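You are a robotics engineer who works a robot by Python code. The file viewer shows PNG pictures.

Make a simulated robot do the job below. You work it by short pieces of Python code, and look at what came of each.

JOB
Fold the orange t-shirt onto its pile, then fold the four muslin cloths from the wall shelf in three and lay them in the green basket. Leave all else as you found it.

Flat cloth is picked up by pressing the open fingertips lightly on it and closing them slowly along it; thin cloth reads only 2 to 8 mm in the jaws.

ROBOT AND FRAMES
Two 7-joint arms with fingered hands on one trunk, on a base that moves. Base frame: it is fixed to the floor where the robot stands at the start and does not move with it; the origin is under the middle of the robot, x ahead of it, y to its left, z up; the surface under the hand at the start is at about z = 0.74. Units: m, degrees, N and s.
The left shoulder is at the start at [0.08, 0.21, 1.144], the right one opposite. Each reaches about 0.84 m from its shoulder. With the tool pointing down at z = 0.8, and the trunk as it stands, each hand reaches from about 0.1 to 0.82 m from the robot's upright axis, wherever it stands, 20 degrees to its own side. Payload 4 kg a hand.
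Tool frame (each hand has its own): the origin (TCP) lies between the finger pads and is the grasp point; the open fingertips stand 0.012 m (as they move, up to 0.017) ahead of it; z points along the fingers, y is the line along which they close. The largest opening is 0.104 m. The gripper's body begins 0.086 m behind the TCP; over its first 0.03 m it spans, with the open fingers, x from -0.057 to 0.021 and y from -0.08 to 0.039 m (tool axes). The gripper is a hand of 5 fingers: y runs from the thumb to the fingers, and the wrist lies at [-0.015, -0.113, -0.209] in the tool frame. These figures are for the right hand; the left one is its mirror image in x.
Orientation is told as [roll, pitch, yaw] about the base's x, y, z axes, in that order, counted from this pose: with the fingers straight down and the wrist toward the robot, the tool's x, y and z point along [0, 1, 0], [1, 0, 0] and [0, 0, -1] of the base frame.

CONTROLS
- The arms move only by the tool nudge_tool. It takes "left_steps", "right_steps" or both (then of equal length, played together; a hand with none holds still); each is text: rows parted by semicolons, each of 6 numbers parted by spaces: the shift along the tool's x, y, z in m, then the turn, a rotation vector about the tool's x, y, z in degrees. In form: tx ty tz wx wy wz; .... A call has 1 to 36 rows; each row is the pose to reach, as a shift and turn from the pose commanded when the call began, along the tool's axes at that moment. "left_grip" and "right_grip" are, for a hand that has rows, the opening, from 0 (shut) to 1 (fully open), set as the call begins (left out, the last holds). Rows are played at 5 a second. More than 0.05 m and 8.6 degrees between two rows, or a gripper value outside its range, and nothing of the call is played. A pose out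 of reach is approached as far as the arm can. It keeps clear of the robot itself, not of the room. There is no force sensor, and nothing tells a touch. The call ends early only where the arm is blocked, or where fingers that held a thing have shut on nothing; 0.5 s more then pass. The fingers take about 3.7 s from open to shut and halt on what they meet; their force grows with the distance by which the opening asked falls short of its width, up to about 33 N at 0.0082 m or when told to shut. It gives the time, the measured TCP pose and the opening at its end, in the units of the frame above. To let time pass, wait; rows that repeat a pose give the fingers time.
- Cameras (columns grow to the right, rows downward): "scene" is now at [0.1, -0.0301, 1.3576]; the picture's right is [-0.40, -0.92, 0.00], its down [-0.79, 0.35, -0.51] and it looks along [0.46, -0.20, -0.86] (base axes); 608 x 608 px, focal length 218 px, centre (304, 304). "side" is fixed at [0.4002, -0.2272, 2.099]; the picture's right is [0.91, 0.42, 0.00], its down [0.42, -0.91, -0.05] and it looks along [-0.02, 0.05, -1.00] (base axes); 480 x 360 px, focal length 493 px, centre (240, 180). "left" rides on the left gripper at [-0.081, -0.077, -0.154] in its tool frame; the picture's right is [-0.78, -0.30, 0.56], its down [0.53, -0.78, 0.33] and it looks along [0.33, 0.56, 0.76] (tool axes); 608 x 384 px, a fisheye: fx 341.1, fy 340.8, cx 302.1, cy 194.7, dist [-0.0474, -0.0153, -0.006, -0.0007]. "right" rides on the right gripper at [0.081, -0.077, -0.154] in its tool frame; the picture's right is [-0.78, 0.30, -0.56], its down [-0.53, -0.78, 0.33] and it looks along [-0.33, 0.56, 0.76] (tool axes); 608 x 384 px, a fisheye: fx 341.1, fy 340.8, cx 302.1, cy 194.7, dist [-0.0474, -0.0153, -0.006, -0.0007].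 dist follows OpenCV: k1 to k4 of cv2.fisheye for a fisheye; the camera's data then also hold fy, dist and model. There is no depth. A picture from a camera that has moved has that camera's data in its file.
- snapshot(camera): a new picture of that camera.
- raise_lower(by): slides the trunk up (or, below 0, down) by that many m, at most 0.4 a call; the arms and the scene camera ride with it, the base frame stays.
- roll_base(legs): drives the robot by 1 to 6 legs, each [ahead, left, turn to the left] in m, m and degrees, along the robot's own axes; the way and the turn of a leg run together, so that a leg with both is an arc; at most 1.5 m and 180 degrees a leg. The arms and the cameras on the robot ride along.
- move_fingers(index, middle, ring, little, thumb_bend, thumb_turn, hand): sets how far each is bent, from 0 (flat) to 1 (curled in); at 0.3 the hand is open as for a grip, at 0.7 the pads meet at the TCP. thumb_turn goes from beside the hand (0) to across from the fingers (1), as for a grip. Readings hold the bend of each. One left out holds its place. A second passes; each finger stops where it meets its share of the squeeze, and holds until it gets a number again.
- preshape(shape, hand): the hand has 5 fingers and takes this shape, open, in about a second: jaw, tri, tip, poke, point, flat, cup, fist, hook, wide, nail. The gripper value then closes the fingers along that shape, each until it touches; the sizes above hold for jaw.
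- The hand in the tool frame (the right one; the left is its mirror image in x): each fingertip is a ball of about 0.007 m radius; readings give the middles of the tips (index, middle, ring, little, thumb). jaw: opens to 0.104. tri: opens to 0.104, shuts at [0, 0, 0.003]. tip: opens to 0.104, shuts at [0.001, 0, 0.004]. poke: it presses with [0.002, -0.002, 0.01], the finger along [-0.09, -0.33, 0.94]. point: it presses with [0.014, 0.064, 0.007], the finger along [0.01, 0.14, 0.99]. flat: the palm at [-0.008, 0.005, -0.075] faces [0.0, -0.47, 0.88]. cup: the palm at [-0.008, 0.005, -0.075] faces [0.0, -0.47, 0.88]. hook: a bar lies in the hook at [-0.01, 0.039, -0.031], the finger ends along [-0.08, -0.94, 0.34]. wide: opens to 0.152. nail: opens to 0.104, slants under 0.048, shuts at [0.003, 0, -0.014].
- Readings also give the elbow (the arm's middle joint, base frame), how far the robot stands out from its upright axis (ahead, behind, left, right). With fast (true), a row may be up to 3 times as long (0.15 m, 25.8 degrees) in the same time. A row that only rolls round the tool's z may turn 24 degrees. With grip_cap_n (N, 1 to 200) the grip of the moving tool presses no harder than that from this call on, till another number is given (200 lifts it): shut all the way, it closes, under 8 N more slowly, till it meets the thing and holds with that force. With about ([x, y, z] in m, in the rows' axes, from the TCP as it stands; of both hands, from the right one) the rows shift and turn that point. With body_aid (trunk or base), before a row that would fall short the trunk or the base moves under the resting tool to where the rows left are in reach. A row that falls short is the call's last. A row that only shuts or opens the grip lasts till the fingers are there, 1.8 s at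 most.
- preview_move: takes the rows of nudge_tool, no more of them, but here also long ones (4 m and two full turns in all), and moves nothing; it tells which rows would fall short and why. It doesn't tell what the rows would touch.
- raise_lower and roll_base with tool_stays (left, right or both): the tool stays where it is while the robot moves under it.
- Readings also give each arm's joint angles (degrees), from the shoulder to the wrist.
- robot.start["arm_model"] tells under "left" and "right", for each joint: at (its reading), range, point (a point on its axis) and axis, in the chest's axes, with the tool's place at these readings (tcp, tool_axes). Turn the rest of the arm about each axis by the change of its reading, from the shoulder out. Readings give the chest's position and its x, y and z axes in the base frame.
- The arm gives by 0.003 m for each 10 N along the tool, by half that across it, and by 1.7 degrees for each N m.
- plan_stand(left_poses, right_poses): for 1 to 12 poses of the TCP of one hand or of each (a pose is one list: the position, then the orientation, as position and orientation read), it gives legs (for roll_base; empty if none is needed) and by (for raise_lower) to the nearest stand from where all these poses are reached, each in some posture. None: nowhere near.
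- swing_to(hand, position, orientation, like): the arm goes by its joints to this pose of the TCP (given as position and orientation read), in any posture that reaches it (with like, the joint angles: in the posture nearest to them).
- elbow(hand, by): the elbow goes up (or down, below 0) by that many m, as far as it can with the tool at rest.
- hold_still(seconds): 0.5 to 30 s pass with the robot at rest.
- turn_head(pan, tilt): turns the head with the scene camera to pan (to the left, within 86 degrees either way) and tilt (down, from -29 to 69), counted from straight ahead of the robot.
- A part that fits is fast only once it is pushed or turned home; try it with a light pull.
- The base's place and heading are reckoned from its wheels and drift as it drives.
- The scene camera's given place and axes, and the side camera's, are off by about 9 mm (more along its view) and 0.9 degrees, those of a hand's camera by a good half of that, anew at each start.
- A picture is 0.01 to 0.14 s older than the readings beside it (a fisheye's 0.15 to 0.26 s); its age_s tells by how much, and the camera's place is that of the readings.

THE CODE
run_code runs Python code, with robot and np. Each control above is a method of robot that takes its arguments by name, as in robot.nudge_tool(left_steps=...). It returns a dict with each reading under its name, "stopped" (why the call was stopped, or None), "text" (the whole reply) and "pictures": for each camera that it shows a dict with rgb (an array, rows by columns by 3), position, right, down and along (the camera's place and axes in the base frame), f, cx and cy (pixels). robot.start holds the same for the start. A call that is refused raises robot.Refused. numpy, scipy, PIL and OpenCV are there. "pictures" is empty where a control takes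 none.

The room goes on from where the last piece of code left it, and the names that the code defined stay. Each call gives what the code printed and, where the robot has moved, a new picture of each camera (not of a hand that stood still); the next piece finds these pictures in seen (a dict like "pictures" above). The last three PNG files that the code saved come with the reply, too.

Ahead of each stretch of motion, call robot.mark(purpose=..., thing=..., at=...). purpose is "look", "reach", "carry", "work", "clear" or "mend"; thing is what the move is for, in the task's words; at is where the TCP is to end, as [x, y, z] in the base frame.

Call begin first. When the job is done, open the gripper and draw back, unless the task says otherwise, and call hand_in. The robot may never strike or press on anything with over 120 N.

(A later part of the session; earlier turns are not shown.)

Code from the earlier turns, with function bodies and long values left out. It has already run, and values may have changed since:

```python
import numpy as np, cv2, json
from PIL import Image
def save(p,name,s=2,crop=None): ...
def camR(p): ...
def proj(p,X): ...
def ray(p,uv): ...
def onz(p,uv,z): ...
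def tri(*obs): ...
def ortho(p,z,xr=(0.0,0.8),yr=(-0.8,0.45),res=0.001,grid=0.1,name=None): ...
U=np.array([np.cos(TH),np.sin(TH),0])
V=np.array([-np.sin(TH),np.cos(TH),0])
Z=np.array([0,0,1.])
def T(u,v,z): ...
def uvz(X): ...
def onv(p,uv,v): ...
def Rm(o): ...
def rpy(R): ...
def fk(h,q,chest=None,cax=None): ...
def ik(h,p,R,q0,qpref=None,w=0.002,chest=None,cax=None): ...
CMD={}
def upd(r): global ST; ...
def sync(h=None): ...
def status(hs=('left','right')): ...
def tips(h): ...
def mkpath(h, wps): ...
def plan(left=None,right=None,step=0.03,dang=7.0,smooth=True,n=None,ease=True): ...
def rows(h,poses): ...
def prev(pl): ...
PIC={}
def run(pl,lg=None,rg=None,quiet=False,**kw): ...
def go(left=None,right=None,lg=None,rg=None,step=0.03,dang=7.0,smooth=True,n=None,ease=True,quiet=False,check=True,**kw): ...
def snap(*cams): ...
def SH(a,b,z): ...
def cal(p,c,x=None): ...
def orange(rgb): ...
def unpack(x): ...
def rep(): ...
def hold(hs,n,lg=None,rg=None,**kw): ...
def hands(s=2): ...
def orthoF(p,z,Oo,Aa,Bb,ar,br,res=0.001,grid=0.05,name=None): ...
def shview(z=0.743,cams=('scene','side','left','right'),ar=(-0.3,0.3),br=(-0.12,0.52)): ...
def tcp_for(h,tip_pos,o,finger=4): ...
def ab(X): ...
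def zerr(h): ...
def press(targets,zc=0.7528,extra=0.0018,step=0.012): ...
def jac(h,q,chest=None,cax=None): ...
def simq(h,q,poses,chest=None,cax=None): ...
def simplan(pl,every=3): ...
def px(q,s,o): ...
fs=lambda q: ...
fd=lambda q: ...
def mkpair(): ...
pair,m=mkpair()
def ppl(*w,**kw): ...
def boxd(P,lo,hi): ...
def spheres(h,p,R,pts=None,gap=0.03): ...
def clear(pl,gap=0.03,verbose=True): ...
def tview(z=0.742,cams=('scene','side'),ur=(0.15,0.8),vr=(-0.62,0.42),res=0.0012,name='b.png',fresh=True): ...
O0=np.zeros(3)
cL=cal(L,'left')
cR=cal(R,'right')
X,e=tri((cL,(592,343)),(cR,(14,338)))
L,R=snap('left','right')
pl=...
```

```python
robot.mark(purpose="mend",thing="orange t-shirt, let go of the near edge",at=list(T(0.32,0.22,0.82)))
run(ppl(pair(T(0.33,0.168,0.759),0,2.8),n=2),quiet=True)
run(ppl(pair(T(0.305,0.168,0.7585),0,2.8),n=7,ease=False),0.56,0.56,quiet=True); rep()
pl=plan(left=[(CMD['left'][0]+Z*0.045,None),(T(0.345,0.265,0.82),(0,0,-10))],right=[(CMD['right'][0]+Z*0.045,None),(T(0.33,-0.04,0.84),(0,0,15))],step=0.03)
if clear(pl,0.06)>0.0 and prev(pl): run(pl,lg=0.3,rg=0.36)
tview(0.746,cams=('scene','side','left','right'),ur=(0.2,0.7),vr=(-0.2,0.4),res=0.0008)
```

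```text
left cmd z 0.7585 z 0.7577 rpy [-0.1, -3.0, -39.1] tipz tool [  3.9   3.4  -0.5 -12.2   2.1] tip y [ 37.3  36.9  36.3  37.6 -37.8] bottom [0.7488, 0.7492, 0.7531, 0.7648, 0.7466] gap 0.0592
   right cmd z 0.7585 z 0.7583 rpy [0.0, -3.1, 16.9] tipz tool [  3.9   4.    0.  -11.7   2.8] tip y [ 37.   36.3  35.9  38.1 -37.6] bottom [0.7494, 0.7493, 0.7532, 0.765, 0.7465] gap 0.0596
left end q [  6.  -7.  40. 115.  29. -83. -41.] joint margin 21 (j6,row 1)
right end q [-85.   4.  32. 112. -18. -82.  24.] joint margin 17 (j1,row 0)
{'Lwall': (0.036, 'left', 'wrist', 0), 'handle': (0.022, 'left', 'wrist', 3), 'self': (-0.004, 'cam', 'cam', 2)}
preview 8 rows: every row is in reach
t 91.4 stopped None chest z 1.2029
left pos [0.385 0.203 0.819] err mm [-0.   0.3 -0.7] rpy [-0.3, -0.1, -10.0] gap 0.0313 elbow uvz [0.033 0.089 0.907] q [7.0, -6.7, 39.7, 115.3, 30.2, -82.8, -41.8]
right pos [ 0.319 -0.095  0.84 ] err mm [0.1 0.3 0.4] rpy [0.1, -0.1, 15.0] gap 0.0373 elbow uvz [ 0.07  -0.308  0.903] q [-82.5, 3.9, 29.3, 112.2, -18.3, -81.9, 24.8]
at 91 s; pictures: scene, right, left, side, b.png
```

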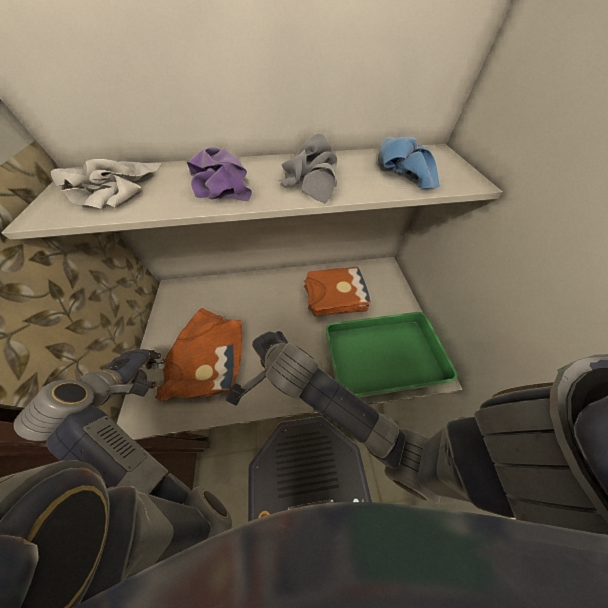

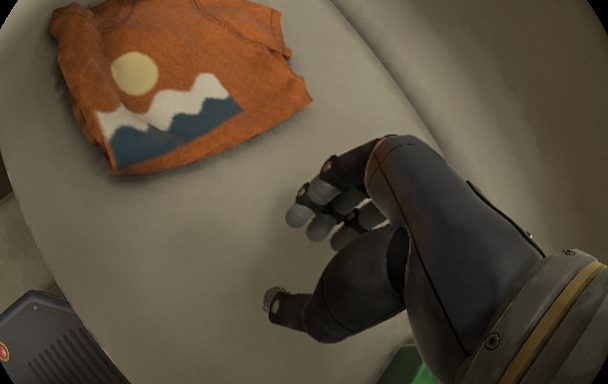

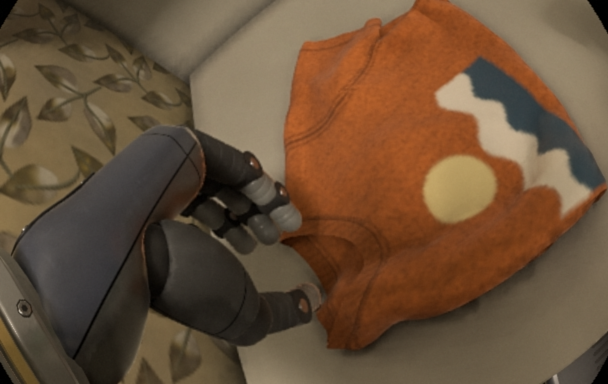

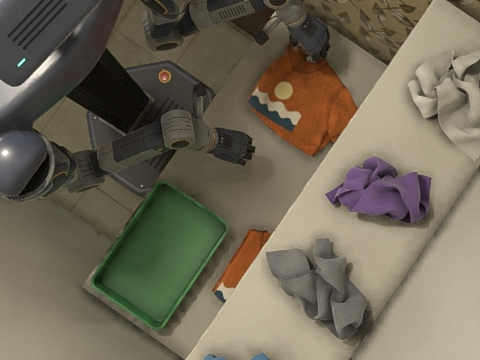

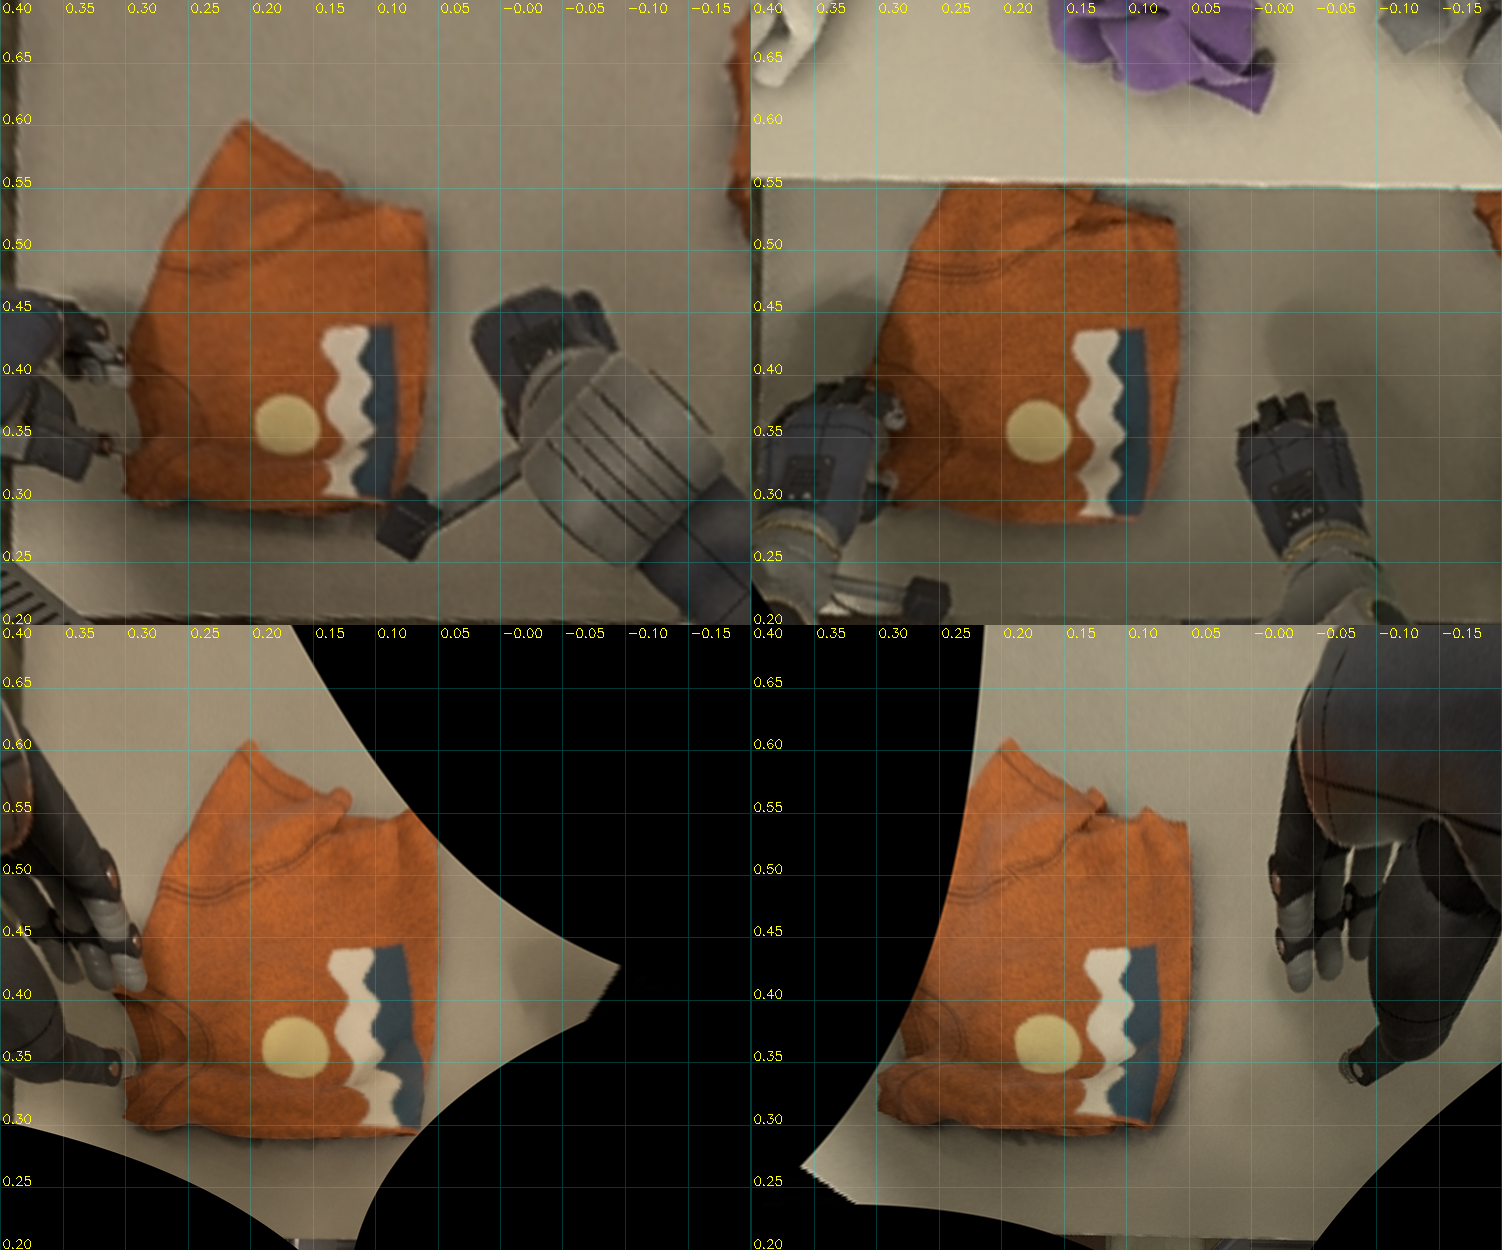

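```python
robot.mark(purpose="mend",thing="orange t-shirt, open the half fold",at=list(T(0.315,0.283,0.785)))
r=upd(robot.roll_base(legs=[[0,0.083,0]],tool_stays='left')); sync(); status(); print(r['robot x, y, heading'], uvz(np.r_[r['robot x, y, heading'][:2],0]))
oL=(0,0,0); oR=(0,0,60)
pl=plan(left=[(T(0.325,0.275,0.805),(0,0,-5)),(T(0.315,0.281,0.79),oL)],right=[(T(0.46,0.13,0.83),(0,0,45)),(T(0.46,0.27,0.79),oR)],step=0.035)
clear(pl,0.03); prev(pl)
```

```text
t 93.9 stopped None chest z 1.2029
left pos [0.385 0.205 0.82 ] err mm [0. 0. 0.] rpy [-0.2, -0.1, -10.0] gap 0.0313 elbow uvz [-0.034  0.181  0.926] q [1.5, -19.2, 23.8, 124.1, 21.8, -71.7, -22.1]
right pos [ 0.333 -0.011  0.84 ] err mm [0. 0. 0.] rpy [0.1, 0.0, 15.1] gap 0.0373 elbow uvz [ 0.071 -0.223  0.903] q [-82.6, 4.1, 29.3, 112.0, -18.4, -82.0, 24.8]
[0.001, -0.0156, -9.9] [ 0.004 -0.015  0.   ]
left end q [  5. -28.  19. 123.  17. -60. -14.] joint margin 23 (j4,row 3)
right end q [-56.  54.  28.  34.  -1. -53. -37.] joint margin 29 (j1,row 0)
{'Lwall': (0.046, 'left', 'hand', 9), 'handle': (0.033, 'left', 'wrist', 4), 'self': (0.031, 'hand', 'cam', 9)}
preview 10 rows: every row is in reach
at 94 s; pictures: scene, right, side
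```

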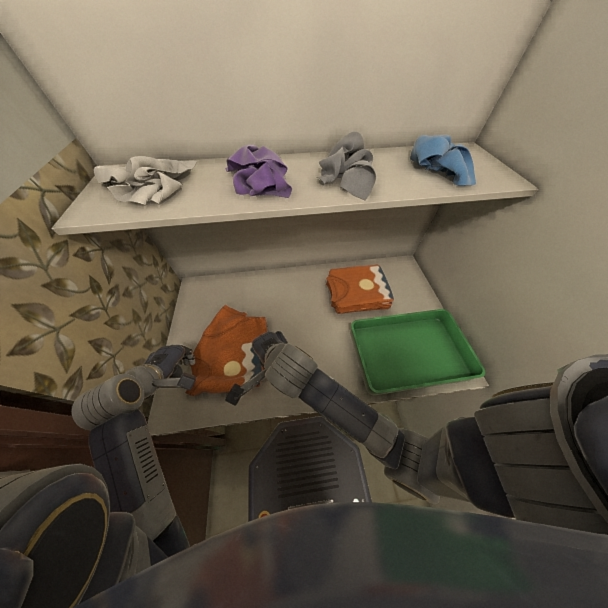

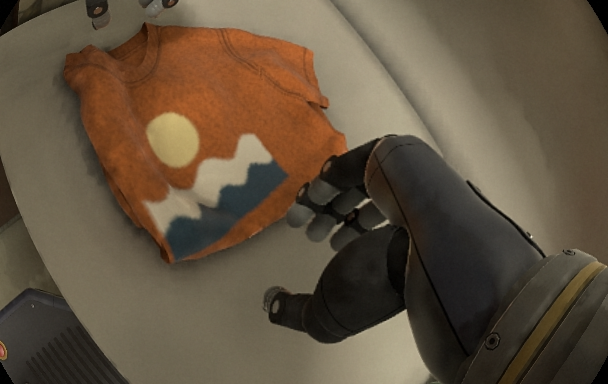

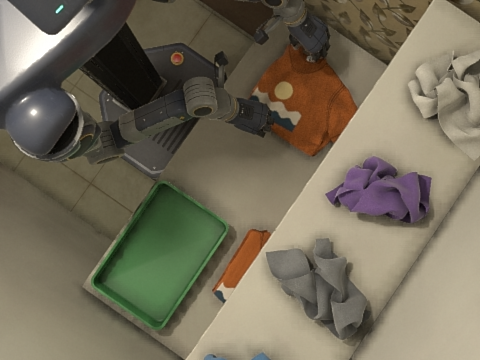

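```python
run(pl,lg=0.36,rg=0.32)
print(uvz(tips('left')),uvz(tips('right')))
def mark_tips(im,ur,vr,res):
    for h,c in(('left',(255,255,255)),('right',(80,160,255))):
        for i,t in enumerate(uvz(tips(h))):
            if i==3: continue
            cv2.circle(im,(int((vr[1]-t[1])/res),int((ur[1]-t[0])/res)),int(0.007/res),c,2 if i==4 else 1)
def tview(z=0.742,cams=('scene','side','left','right'),ur=(0.2,0.7),vr=(-0.2,0.4),res=0.0008,name='b.png',fresh=True,tp=True):
    ims=[orthoF(cal(snap(c)[0] if fresh else PIC[c],c),z,O0,U,V,ur,vr,res=res) for c in cams]
    if tp:
        for im in ims: mark_tips(im,ur,vr,res)
    if len(ims)==4: im=np.vstack([np.hstack(ims[:2]),np.hstack(ims[2:])])
    else: im=np.hstack(ims) if ims[0].shape[1]<ims[0].shape[0]*1.3 else np.vstack(ims)
    Image.fromarray(im).save(name)
tview(0.748,ur=(0.22,0.65),vr=(0.0,0.4),res=0.0006)
```

```text
t 96.4 stopped None chest z 1.203
left pos [0.358 0.224 0.79 ] err mm [-0.   0.2 -0.2] rpy [-0.1, 0.2, 0.1] gap 0.0367 elbow uvz [-0.077  0.17   0.948] q [5.7, -28.5, 19.4, 123.3, 17.5, -60.1, -13.7]
right pos [0.499 0.188 0.79 ] err mm [-0.  -0.4 -0.3] rpy [-0.2, 0.0, 60.0] gap 0.034 elbow uvz [ 0.202 -0.035  1.007] q [-55.8, 52.8, 25.6, 34.7, 0.6, -53.2, -36.4]
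[[0.341 0.28  0.786]
 [0.337 0.296 0.785]
 [0.336 0.313 0.79 ]
 [0.335 0.329 0.802]
 [0.289 0.277 0.787]] [[0.463 0.294 0.785]
 [0.479 0.288 0.785]
 [0.495 0.283 0.79 ]
 [0.509 0.279 0.802]
 [0.452 0.246 0.786]]
at 96 s; pictures: scene, right, left, side, b.png
```

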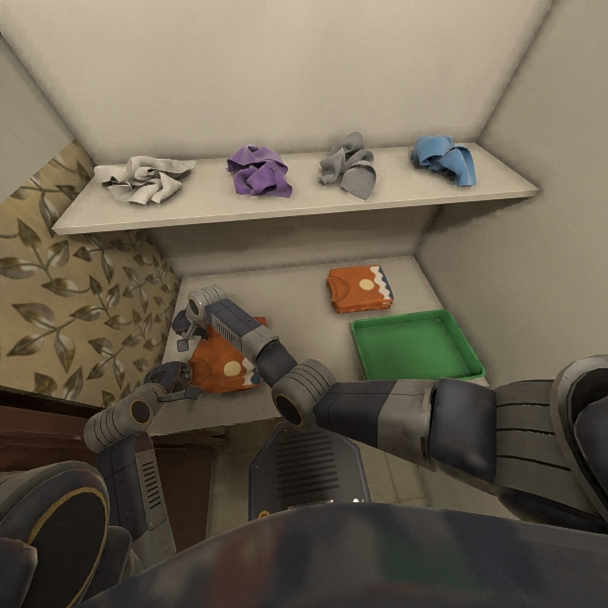

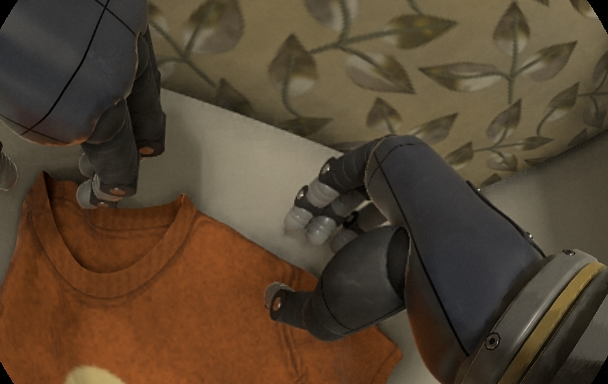

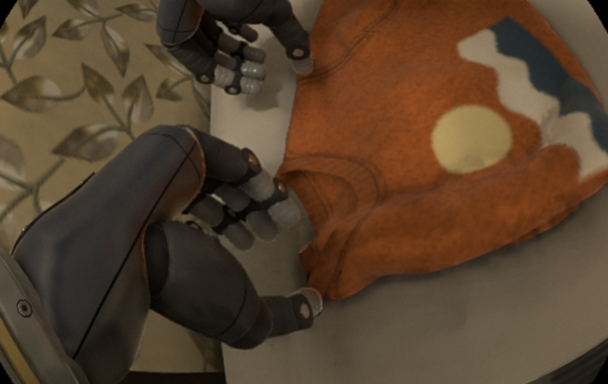

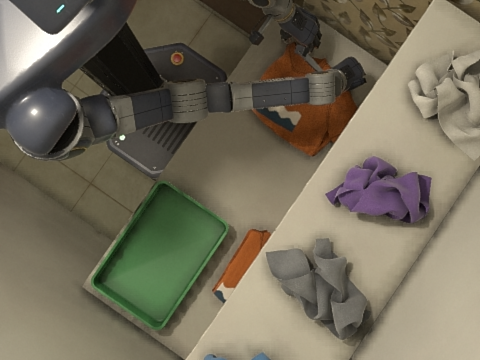

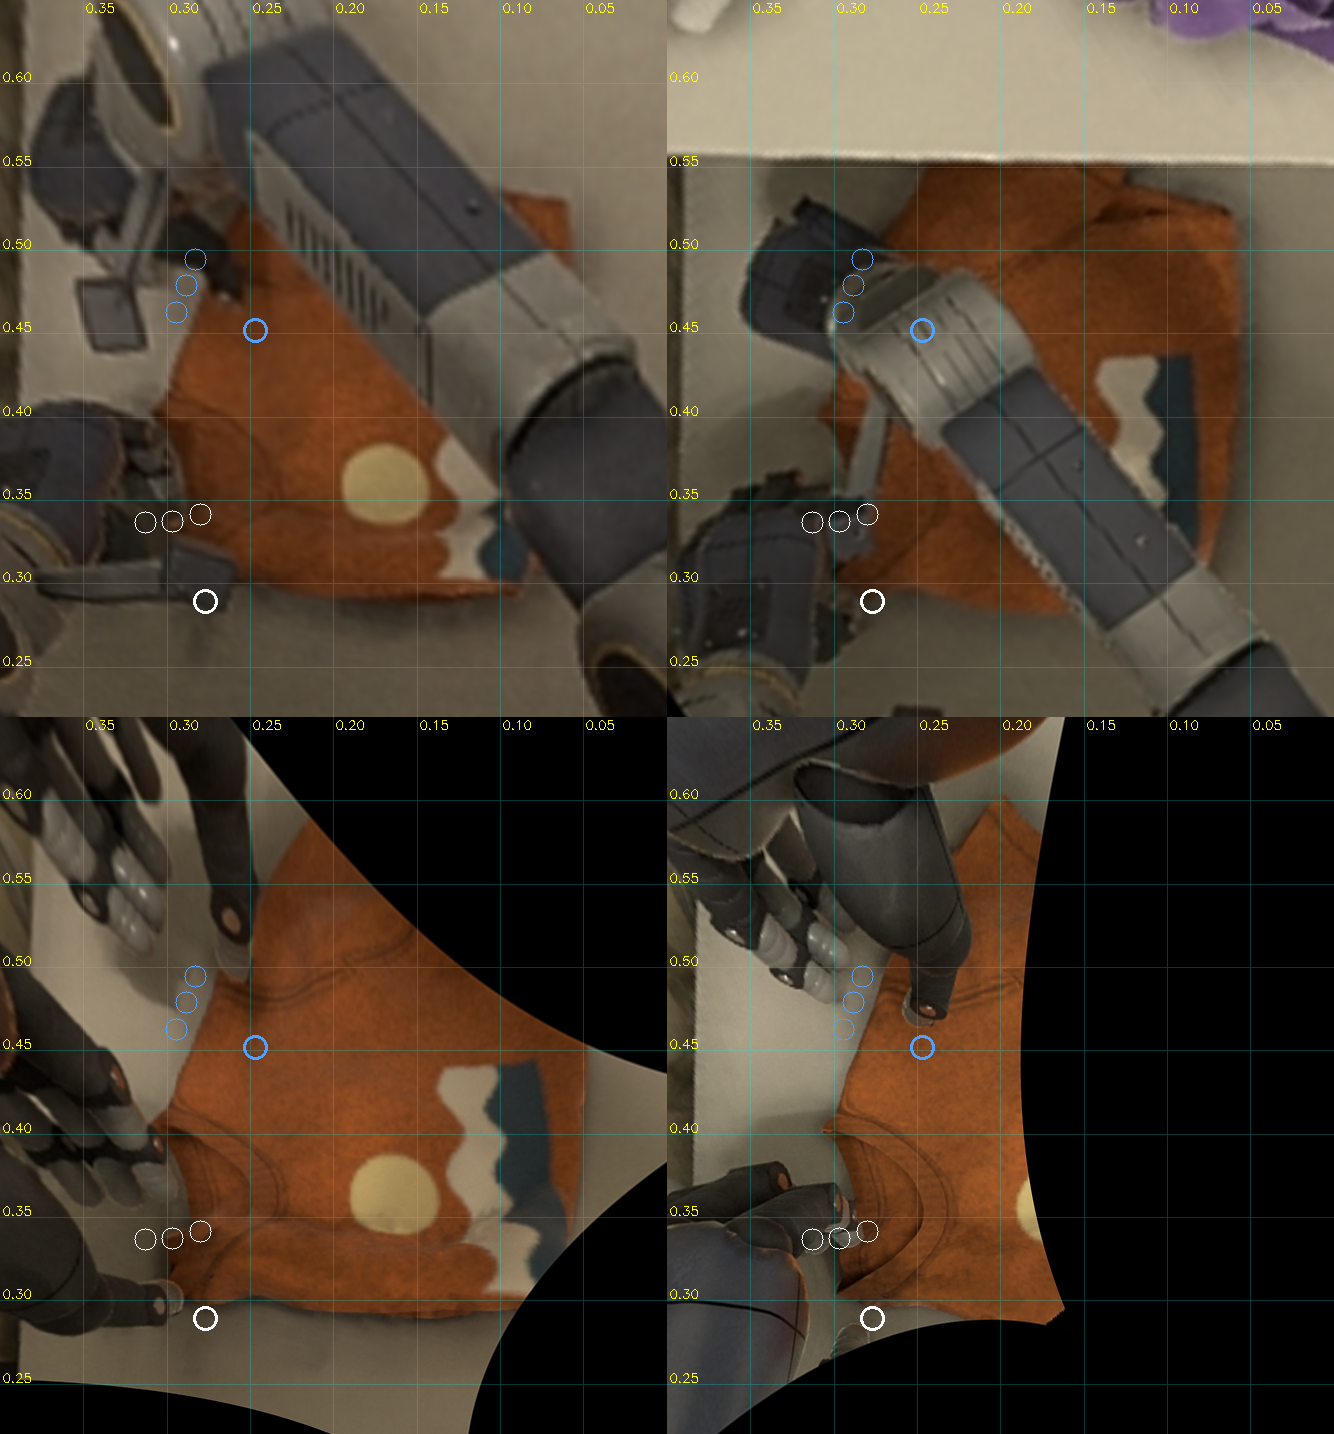

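```python
press({'left':T(0.316,0.274,0),'right':T(0.458,0.263,0)},zc={'left':0.7532,'right':0.7526}); rep()
hold(('left','right'),1,0,0); rep()
go(left=[(T(0.316,0.255,0.80),None)],right=[(T(0.458,0.244,0.80),None)],step=0.018,check=False,quiet=True)
L,R=snap('left','right'); save(np.hstack([L['rgb'],R['rgb']]),'a.png',1.6)
```

```text
left cmd z 0.7516 z 0.7521 rpy [-0.1, 0.0, 0.0] tipz tool [  3.6   4.5   0.1 -12.6   2.8] tip y [ 25.9  24.4  26.5  28.  -26.1] bottom [0.7415, 0.7406, 0.745, 0.7576, 0.7423] gap 0.0369
   right cmd z 0.7511 z 0.7532 rpy [-0.2, -0.1, 59.9] tipz tool [  4.4   4.6   0.1 -12.    3.5] tip y [ 23.8  23.7  24.4  26.3 -24.6] bottom [0.7418, 0.7417, 0.7462, 0.7584, 0.7427] gap 0.0342
   left cmd z 0.7516 z 0.7537 rpy [0.0, -0.3, 0.0] tipz tool [  5.5   4.6   1.5 -11.9   3.3] tip y [ 6.4  5.4  0.3  1.9 -5.3] bottom [0.7412, 0.7421, 0.7452, 0.7586, 0.7434] gap 0.0
   right cmd z 0.7511 z 0.7527 rpy [-0.2, 0.0, 59.9] tipz tool [  3.    3.3   1.6 -12.3   2.4] tip y [  1.   -1.3  -0.4   2.2 -13. ] bottom [0.7427, 0.7424, 0.7442, 0.7581, 0.7433] gap 0.0
at 102 s; pictures: scene, right, left, side, a.png
```

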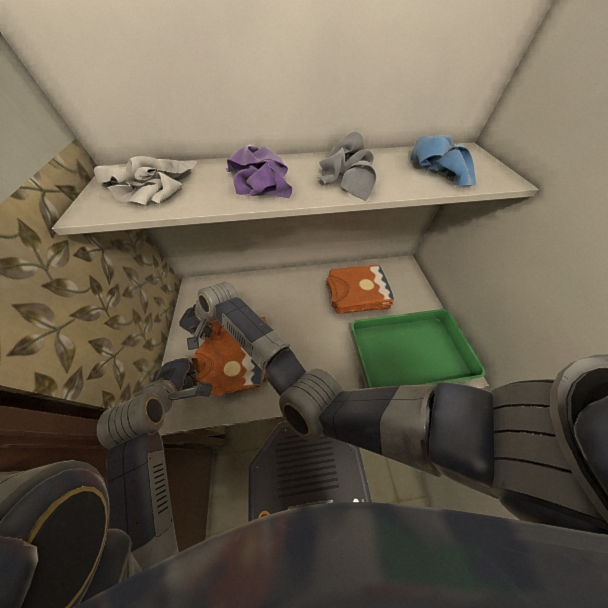

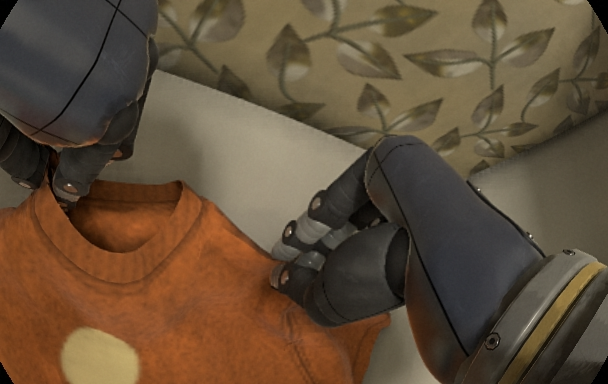

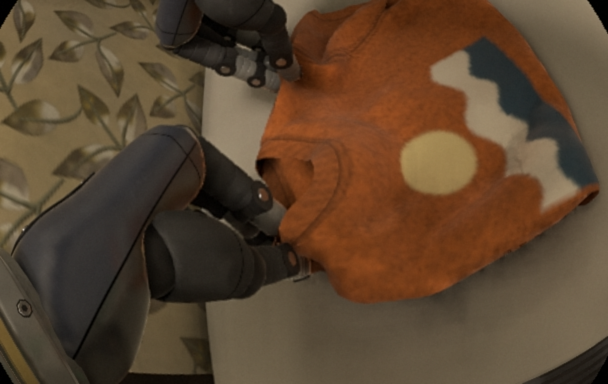

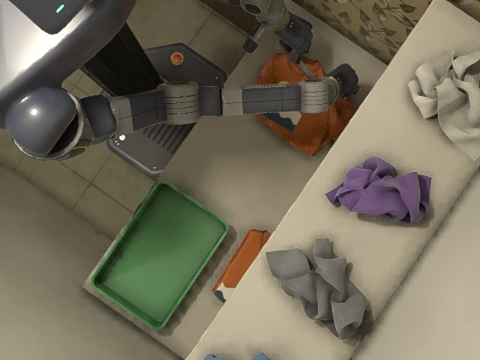

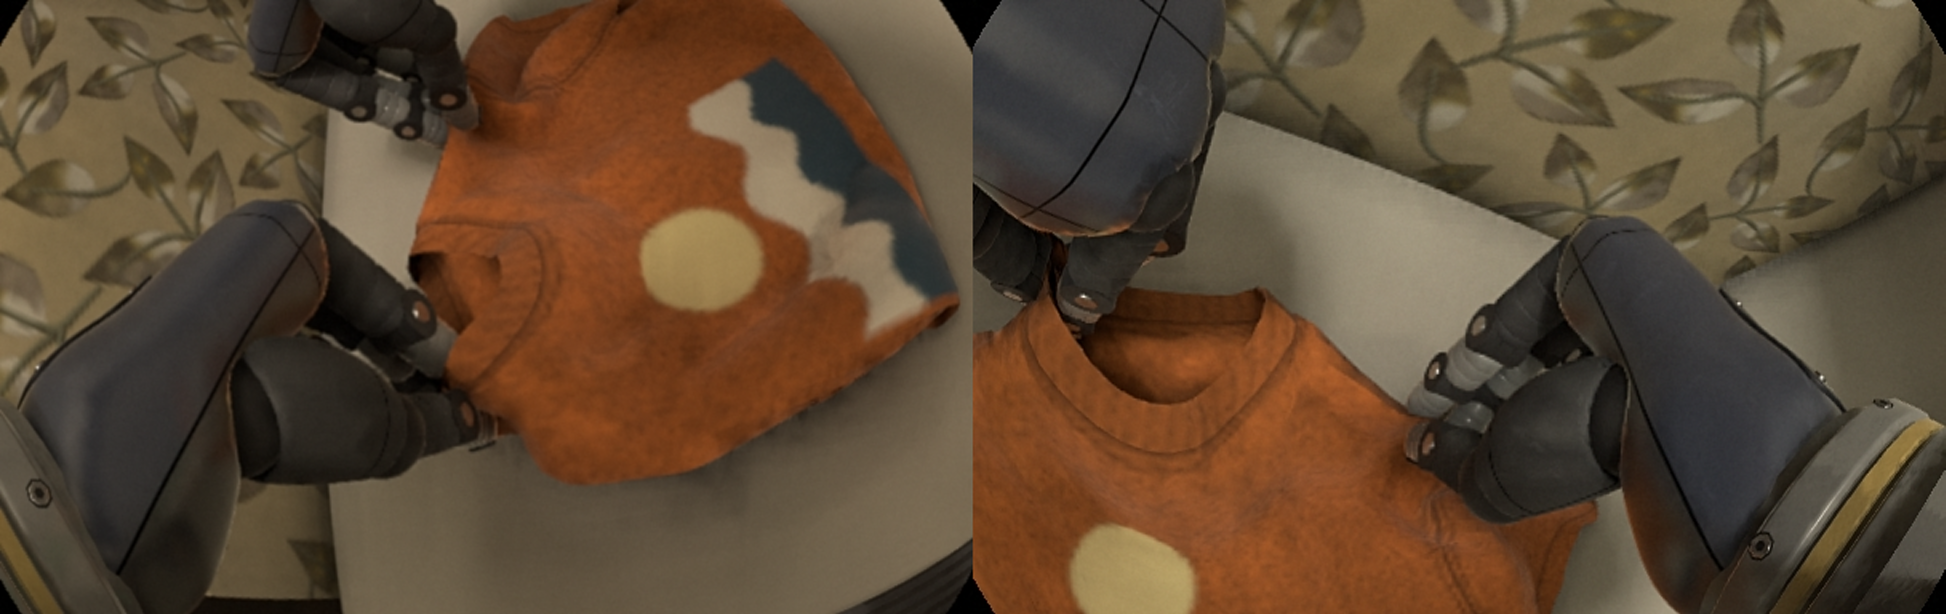

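```python
pl=plan(left=[(T(0.318,0.19,0.88),(0,0,-3)),(T(0.32,0.07,0.915),(0,0,-10)),(T(0.322,-0.07,0.875),(0,0,-18)),(T(0.324,-0.15,0.805),(0,0,-22)),(T(0.324,-0.165,0.768),(0,0,-22))],
        right=[(T(0.462,0.18,0.88),(0,0,62)),(T(0.465,0.07,0.915),(0,0,66)),(T(0.468,-0.062,0.875),(0,0,70)),(T(0.47,-0.135,0.805),(0,0,72)),(T(0.47,-0.148,0.768),(0,0,72))],step=0.024)
if clear(pl,0.01)>0.004 and prev(pl): run(pl)
tview(0.745,ur=(0.2,0.7),vr=(-0.25,0.35),res=0.0008)
```

```text
left end q [-35.  17. -41.  85. -22. -82.  64.] joint margin 6 (j4,row 7)
right end q [ -22.   26.   40.   75.   20. -100.  -93.] joint margin 7 (j6,row 17)
{'shelf': (0.012, 'right', 'wrist', 12), 'handle': (0.046, 'left', 'wrist', 0), 'pile': (0.018, 'right', 'thumb', 24), 'basket': (0.033, 'left', 'hand', 24), 'self': (-0.036, 'wrist', 'elbow', 24)}
preview 25 rows: left hand would fall short: row 21, 22, 23, 24, 25 (row 21: the arm would meet the other arm; short by 0.005 m and 0.0 degrees; the last pose is in reach with the trunk moved by 0.1 m; with body_aid the robot looks for a place from which the rows are in reach)
at 105 s; pictures: scene, side, b.png
```

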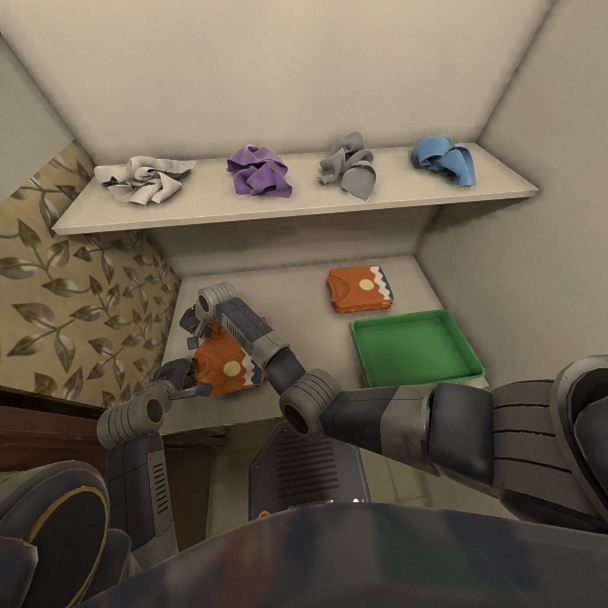

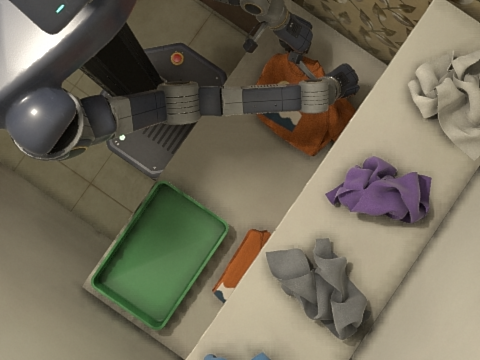

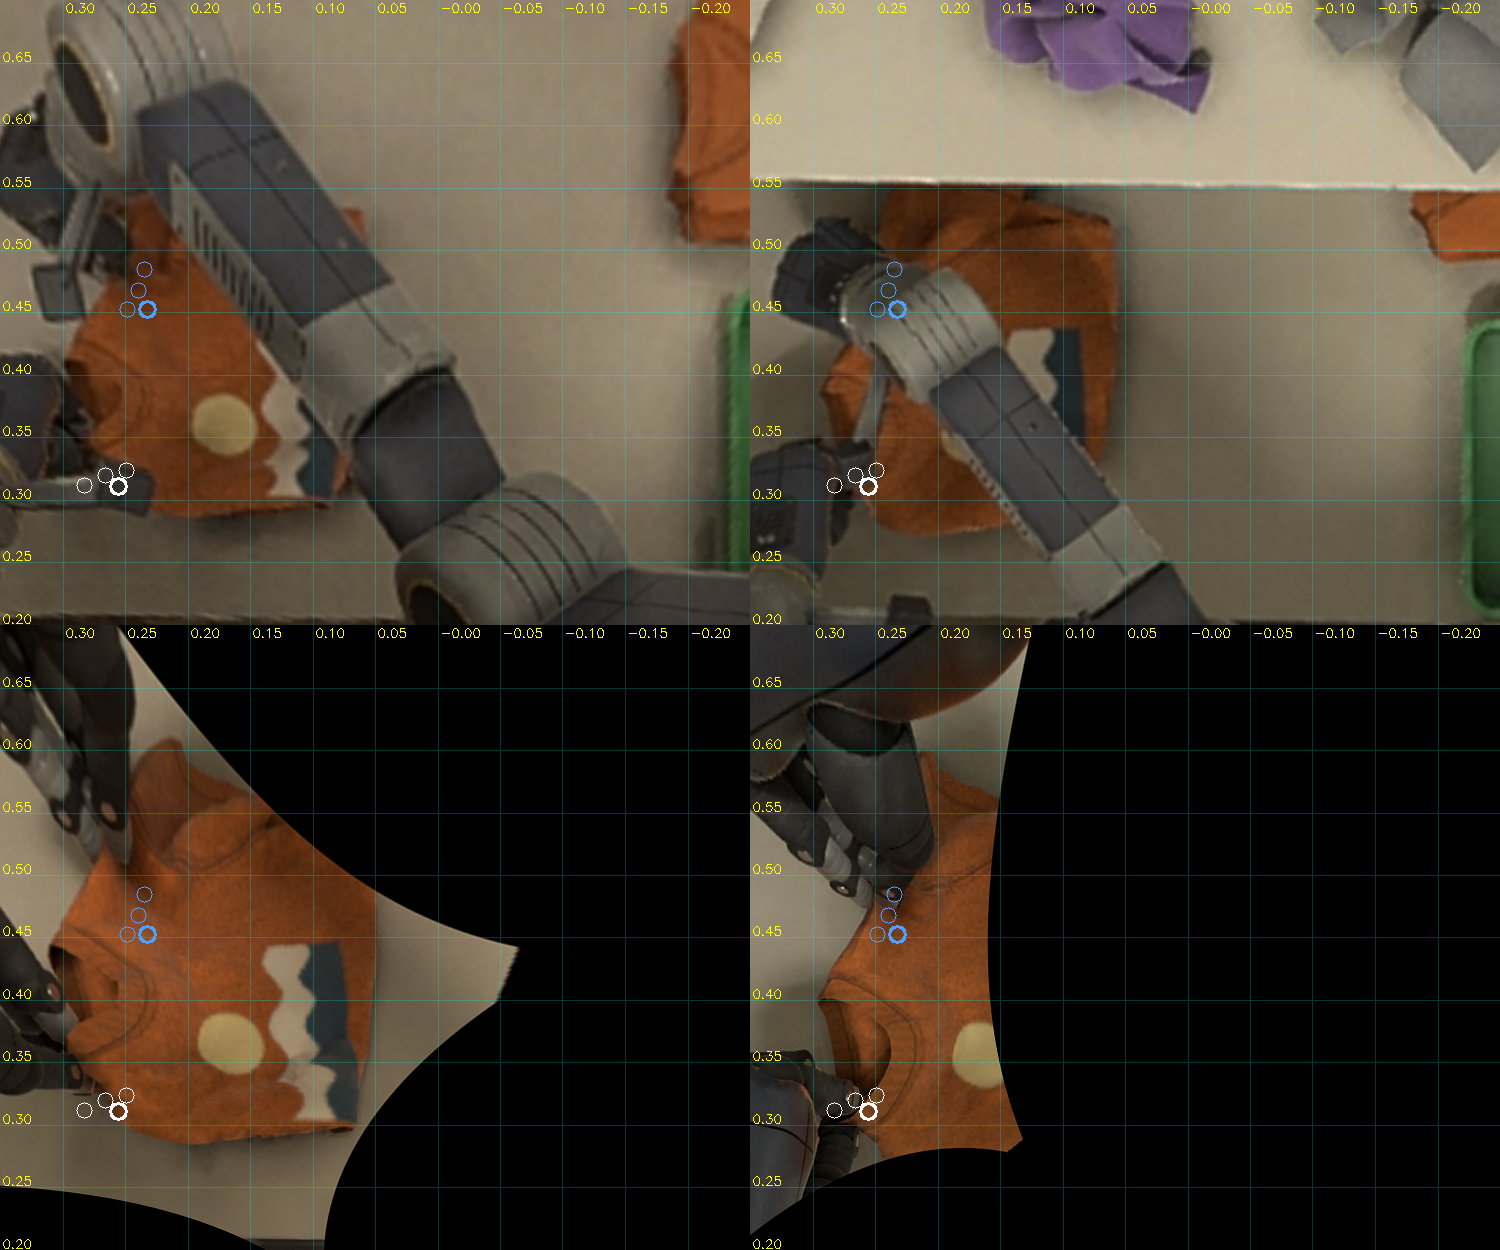

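```python
pl=plan(left=[(T(0.32,0.19,0.87),(0,0,-10)),(T(0.325,0.07,0.90),(0,0,-32)),(T(0.33,-0.07,0.865),(0,0,-55)),(T(0.333,-0.145,0.805),(0,0,-66)),(T(0.333,-0.16,0.768),(0,0,-68))],
        right=[(T(0.464,0.18,0.87),(0,0,60)),(T(0.47,0.07,0.90),(0,0,60)),(T(0.475,-0.062,0.865),(0,0,60)),(T(0.478,-0.13,0.805),(0,0,60)),(T(0.478,-0.143,0.768),(0,0,60))],step=0.024)
c=clear(pl,0.01); ok=prev(pl)
if c>0.004 and ok: run(pl)
tview(0.745,ur=(0.2,0.7),vr=(-0.25,0.35),res=0.0008)
```

```text
left end q [-27.  11. -27.  91.   7. -63.  -4.] joint margin 7 (j4,row 7)
right end q [-27.  24.  43.  79.  21. -93. -83.] joint margin 14 (j6,row 16)
{'shelf': (0.025, 'right', 'wrist', 10), 'handle': (0.046, 'left', 'wrist', 0), 'pile': (0.017, 'right', 'thumb', 23), 'basket': (0.022, 'left', 'hand', 23), 'self': (-0.025, 'cam', 'forearm', 22)}
preview 24 rows: every row is in reach
t 113.0 stopped None chest z 1.2028
left pos [ 0.302 -0.215  0.767] err mm [ 0.8 -1.2 -0.5] rpy [0.1, 0.2, -67.8] gap 0.0 elbow uvz [0.118 0.182 0.905] q [-27.6, 10.4, -26.5, 91.0, 6.8, -63.5, -3.6]
right pos [ 0.446 -0.223  0.767] err mm [-1.1 -1.9 -0.8] rpy [0.0, -0.1, 60.0] gap 0.0 elbow uvz [ 0.166 -0.172  0.921] q [-26.0, 22.8, 41.7, 80.0, 21.9, -92.8, -82.0]
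at 113 s; pictures: scene, right, left, side, b.png
```

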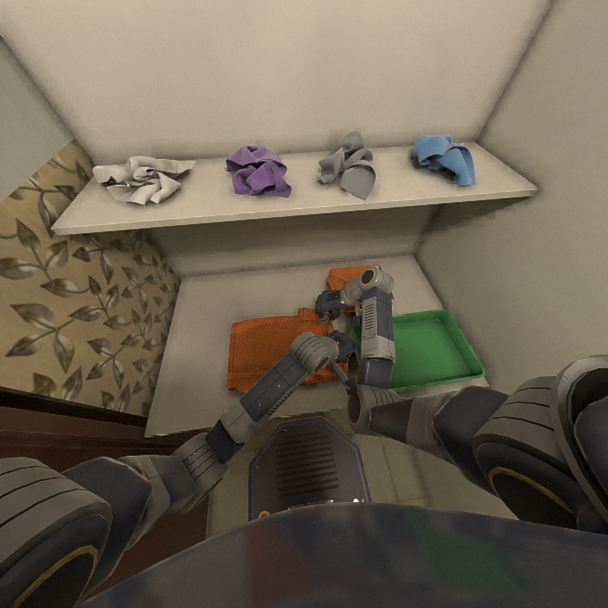

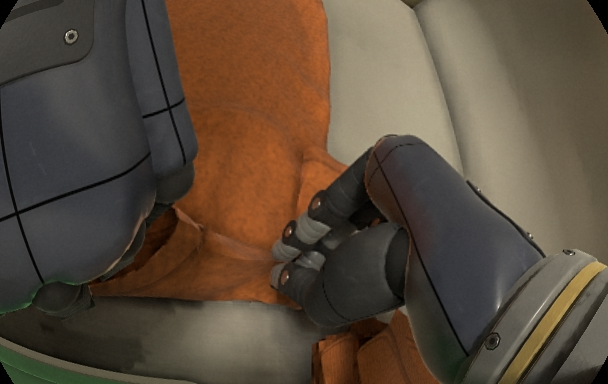

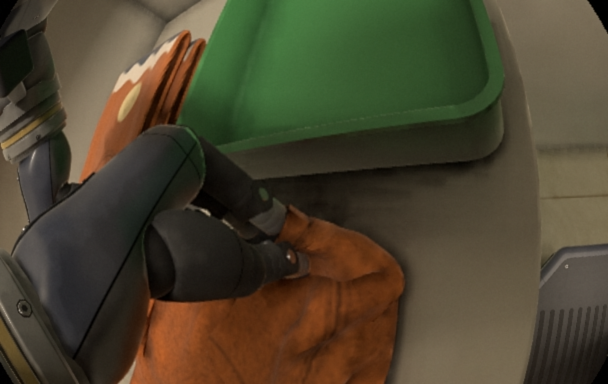

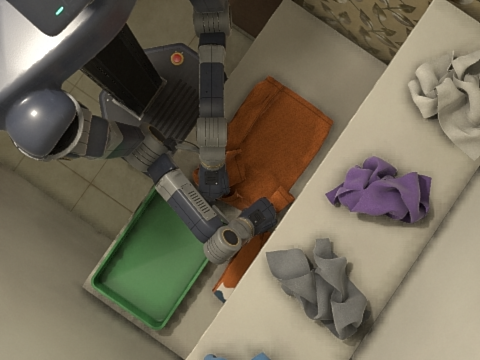

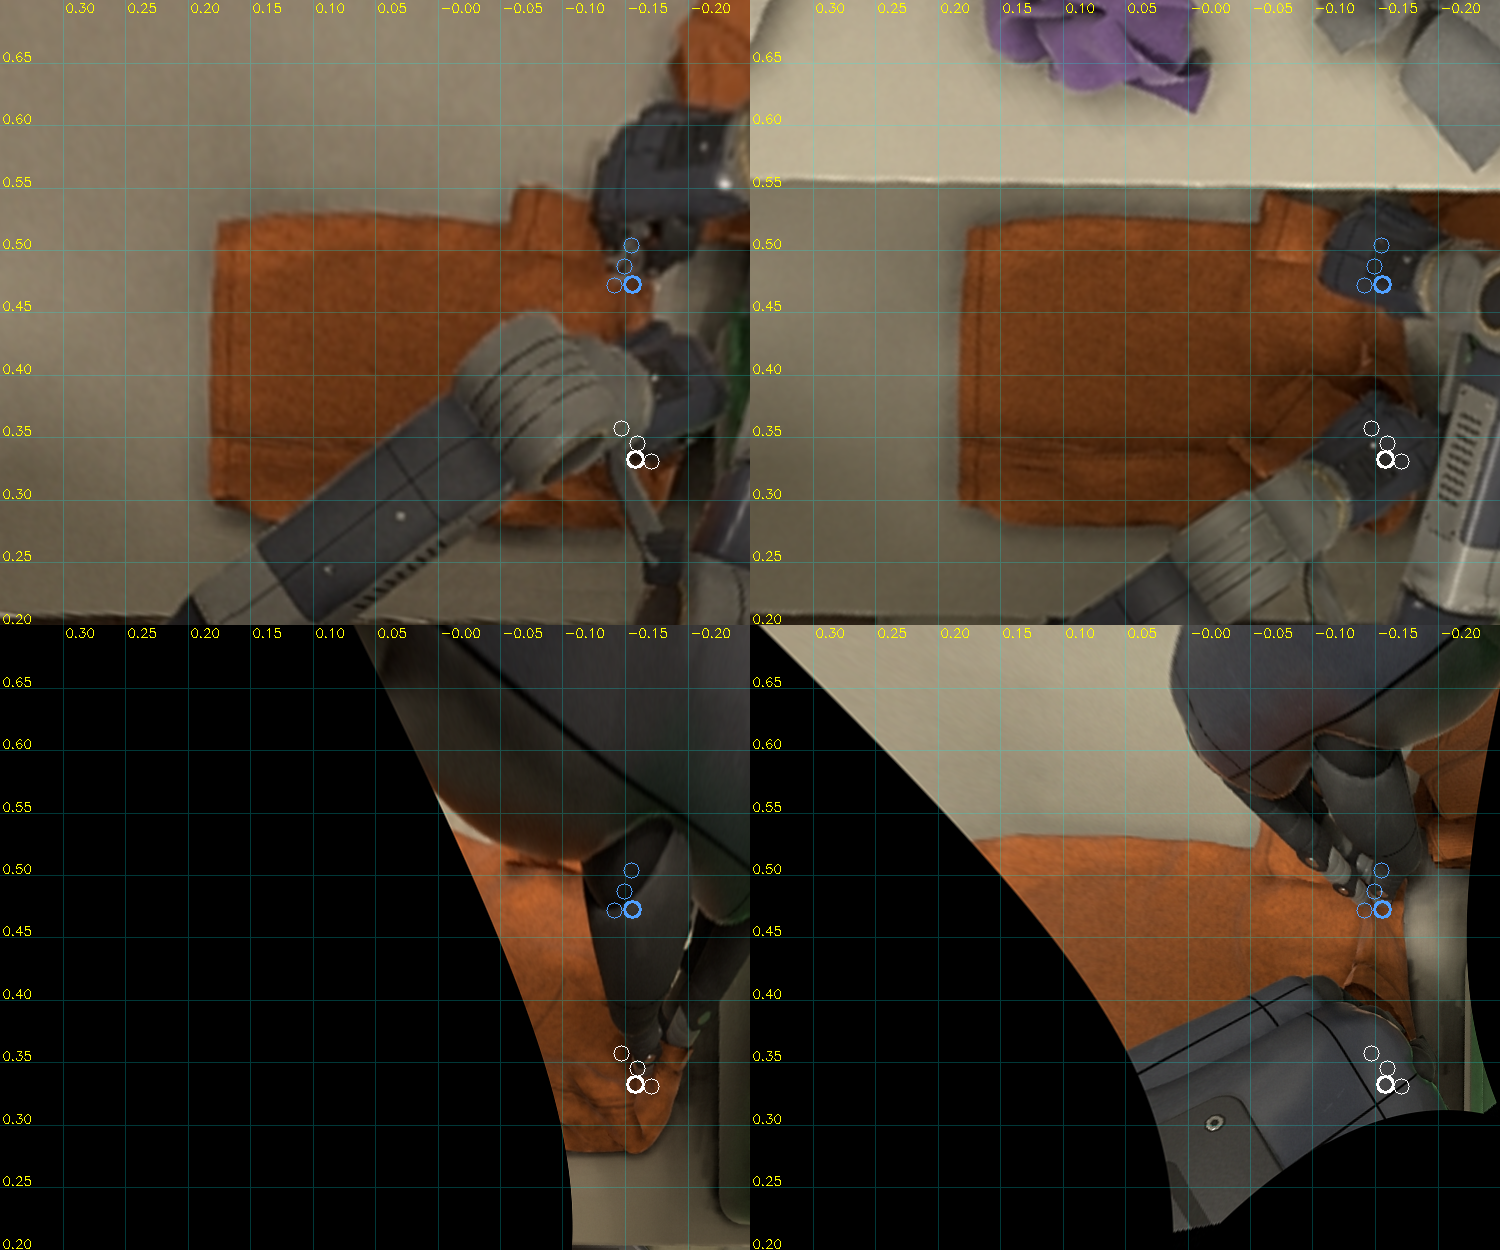

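```python
robot.mark(purpose="mend",thing="orange t-shirt, far hem corner",at=list(T(0.512,0.152,0.775)))
hold(('left',),1,0.3,None)
pl=plan(left=[(T(0.333,-0.15,0.815),(0,0,-66)),(T(0.42,0.03,0.825),(0,0,-40)),(T(0.512,0.152,0.778),(0,0,-10))],step=0.035)
c=clear(pl,0.03); ok=prev(pl)
if c>0.004 and ok: run(pl,lg=0.29)
tview(0.745,ur=(0.2,0.7),vr=(-0.25,0.35),res=0.0008)
```

```text
left end q [ -2.   9.  -2.  93.  -2. -65.   5.] joint margin 37 (j4,row 6)
{'pile': (0.018, 'right', 'thumb', 13), 'basket': (0.036, 'right', 'thumb', 0), 'self': (-0.015, 'cam', 'forearm', 0)}
preview 14 rows: every row is in reach
t 118.3 stopped None chest z 1.2027
left pos [0.53  0.065 0.778] err mm [0.2 0.9 0.2] rpy [-0.1, 0.1, -10.1] gap 0.0306 elbow uvz [0.109 0.191 0.903] q [-1.9, 9.1, -2.2, 93.6, -2.2, -65.8, 4.2]
at 118 s; pictures: scene, left, side, b.png
```

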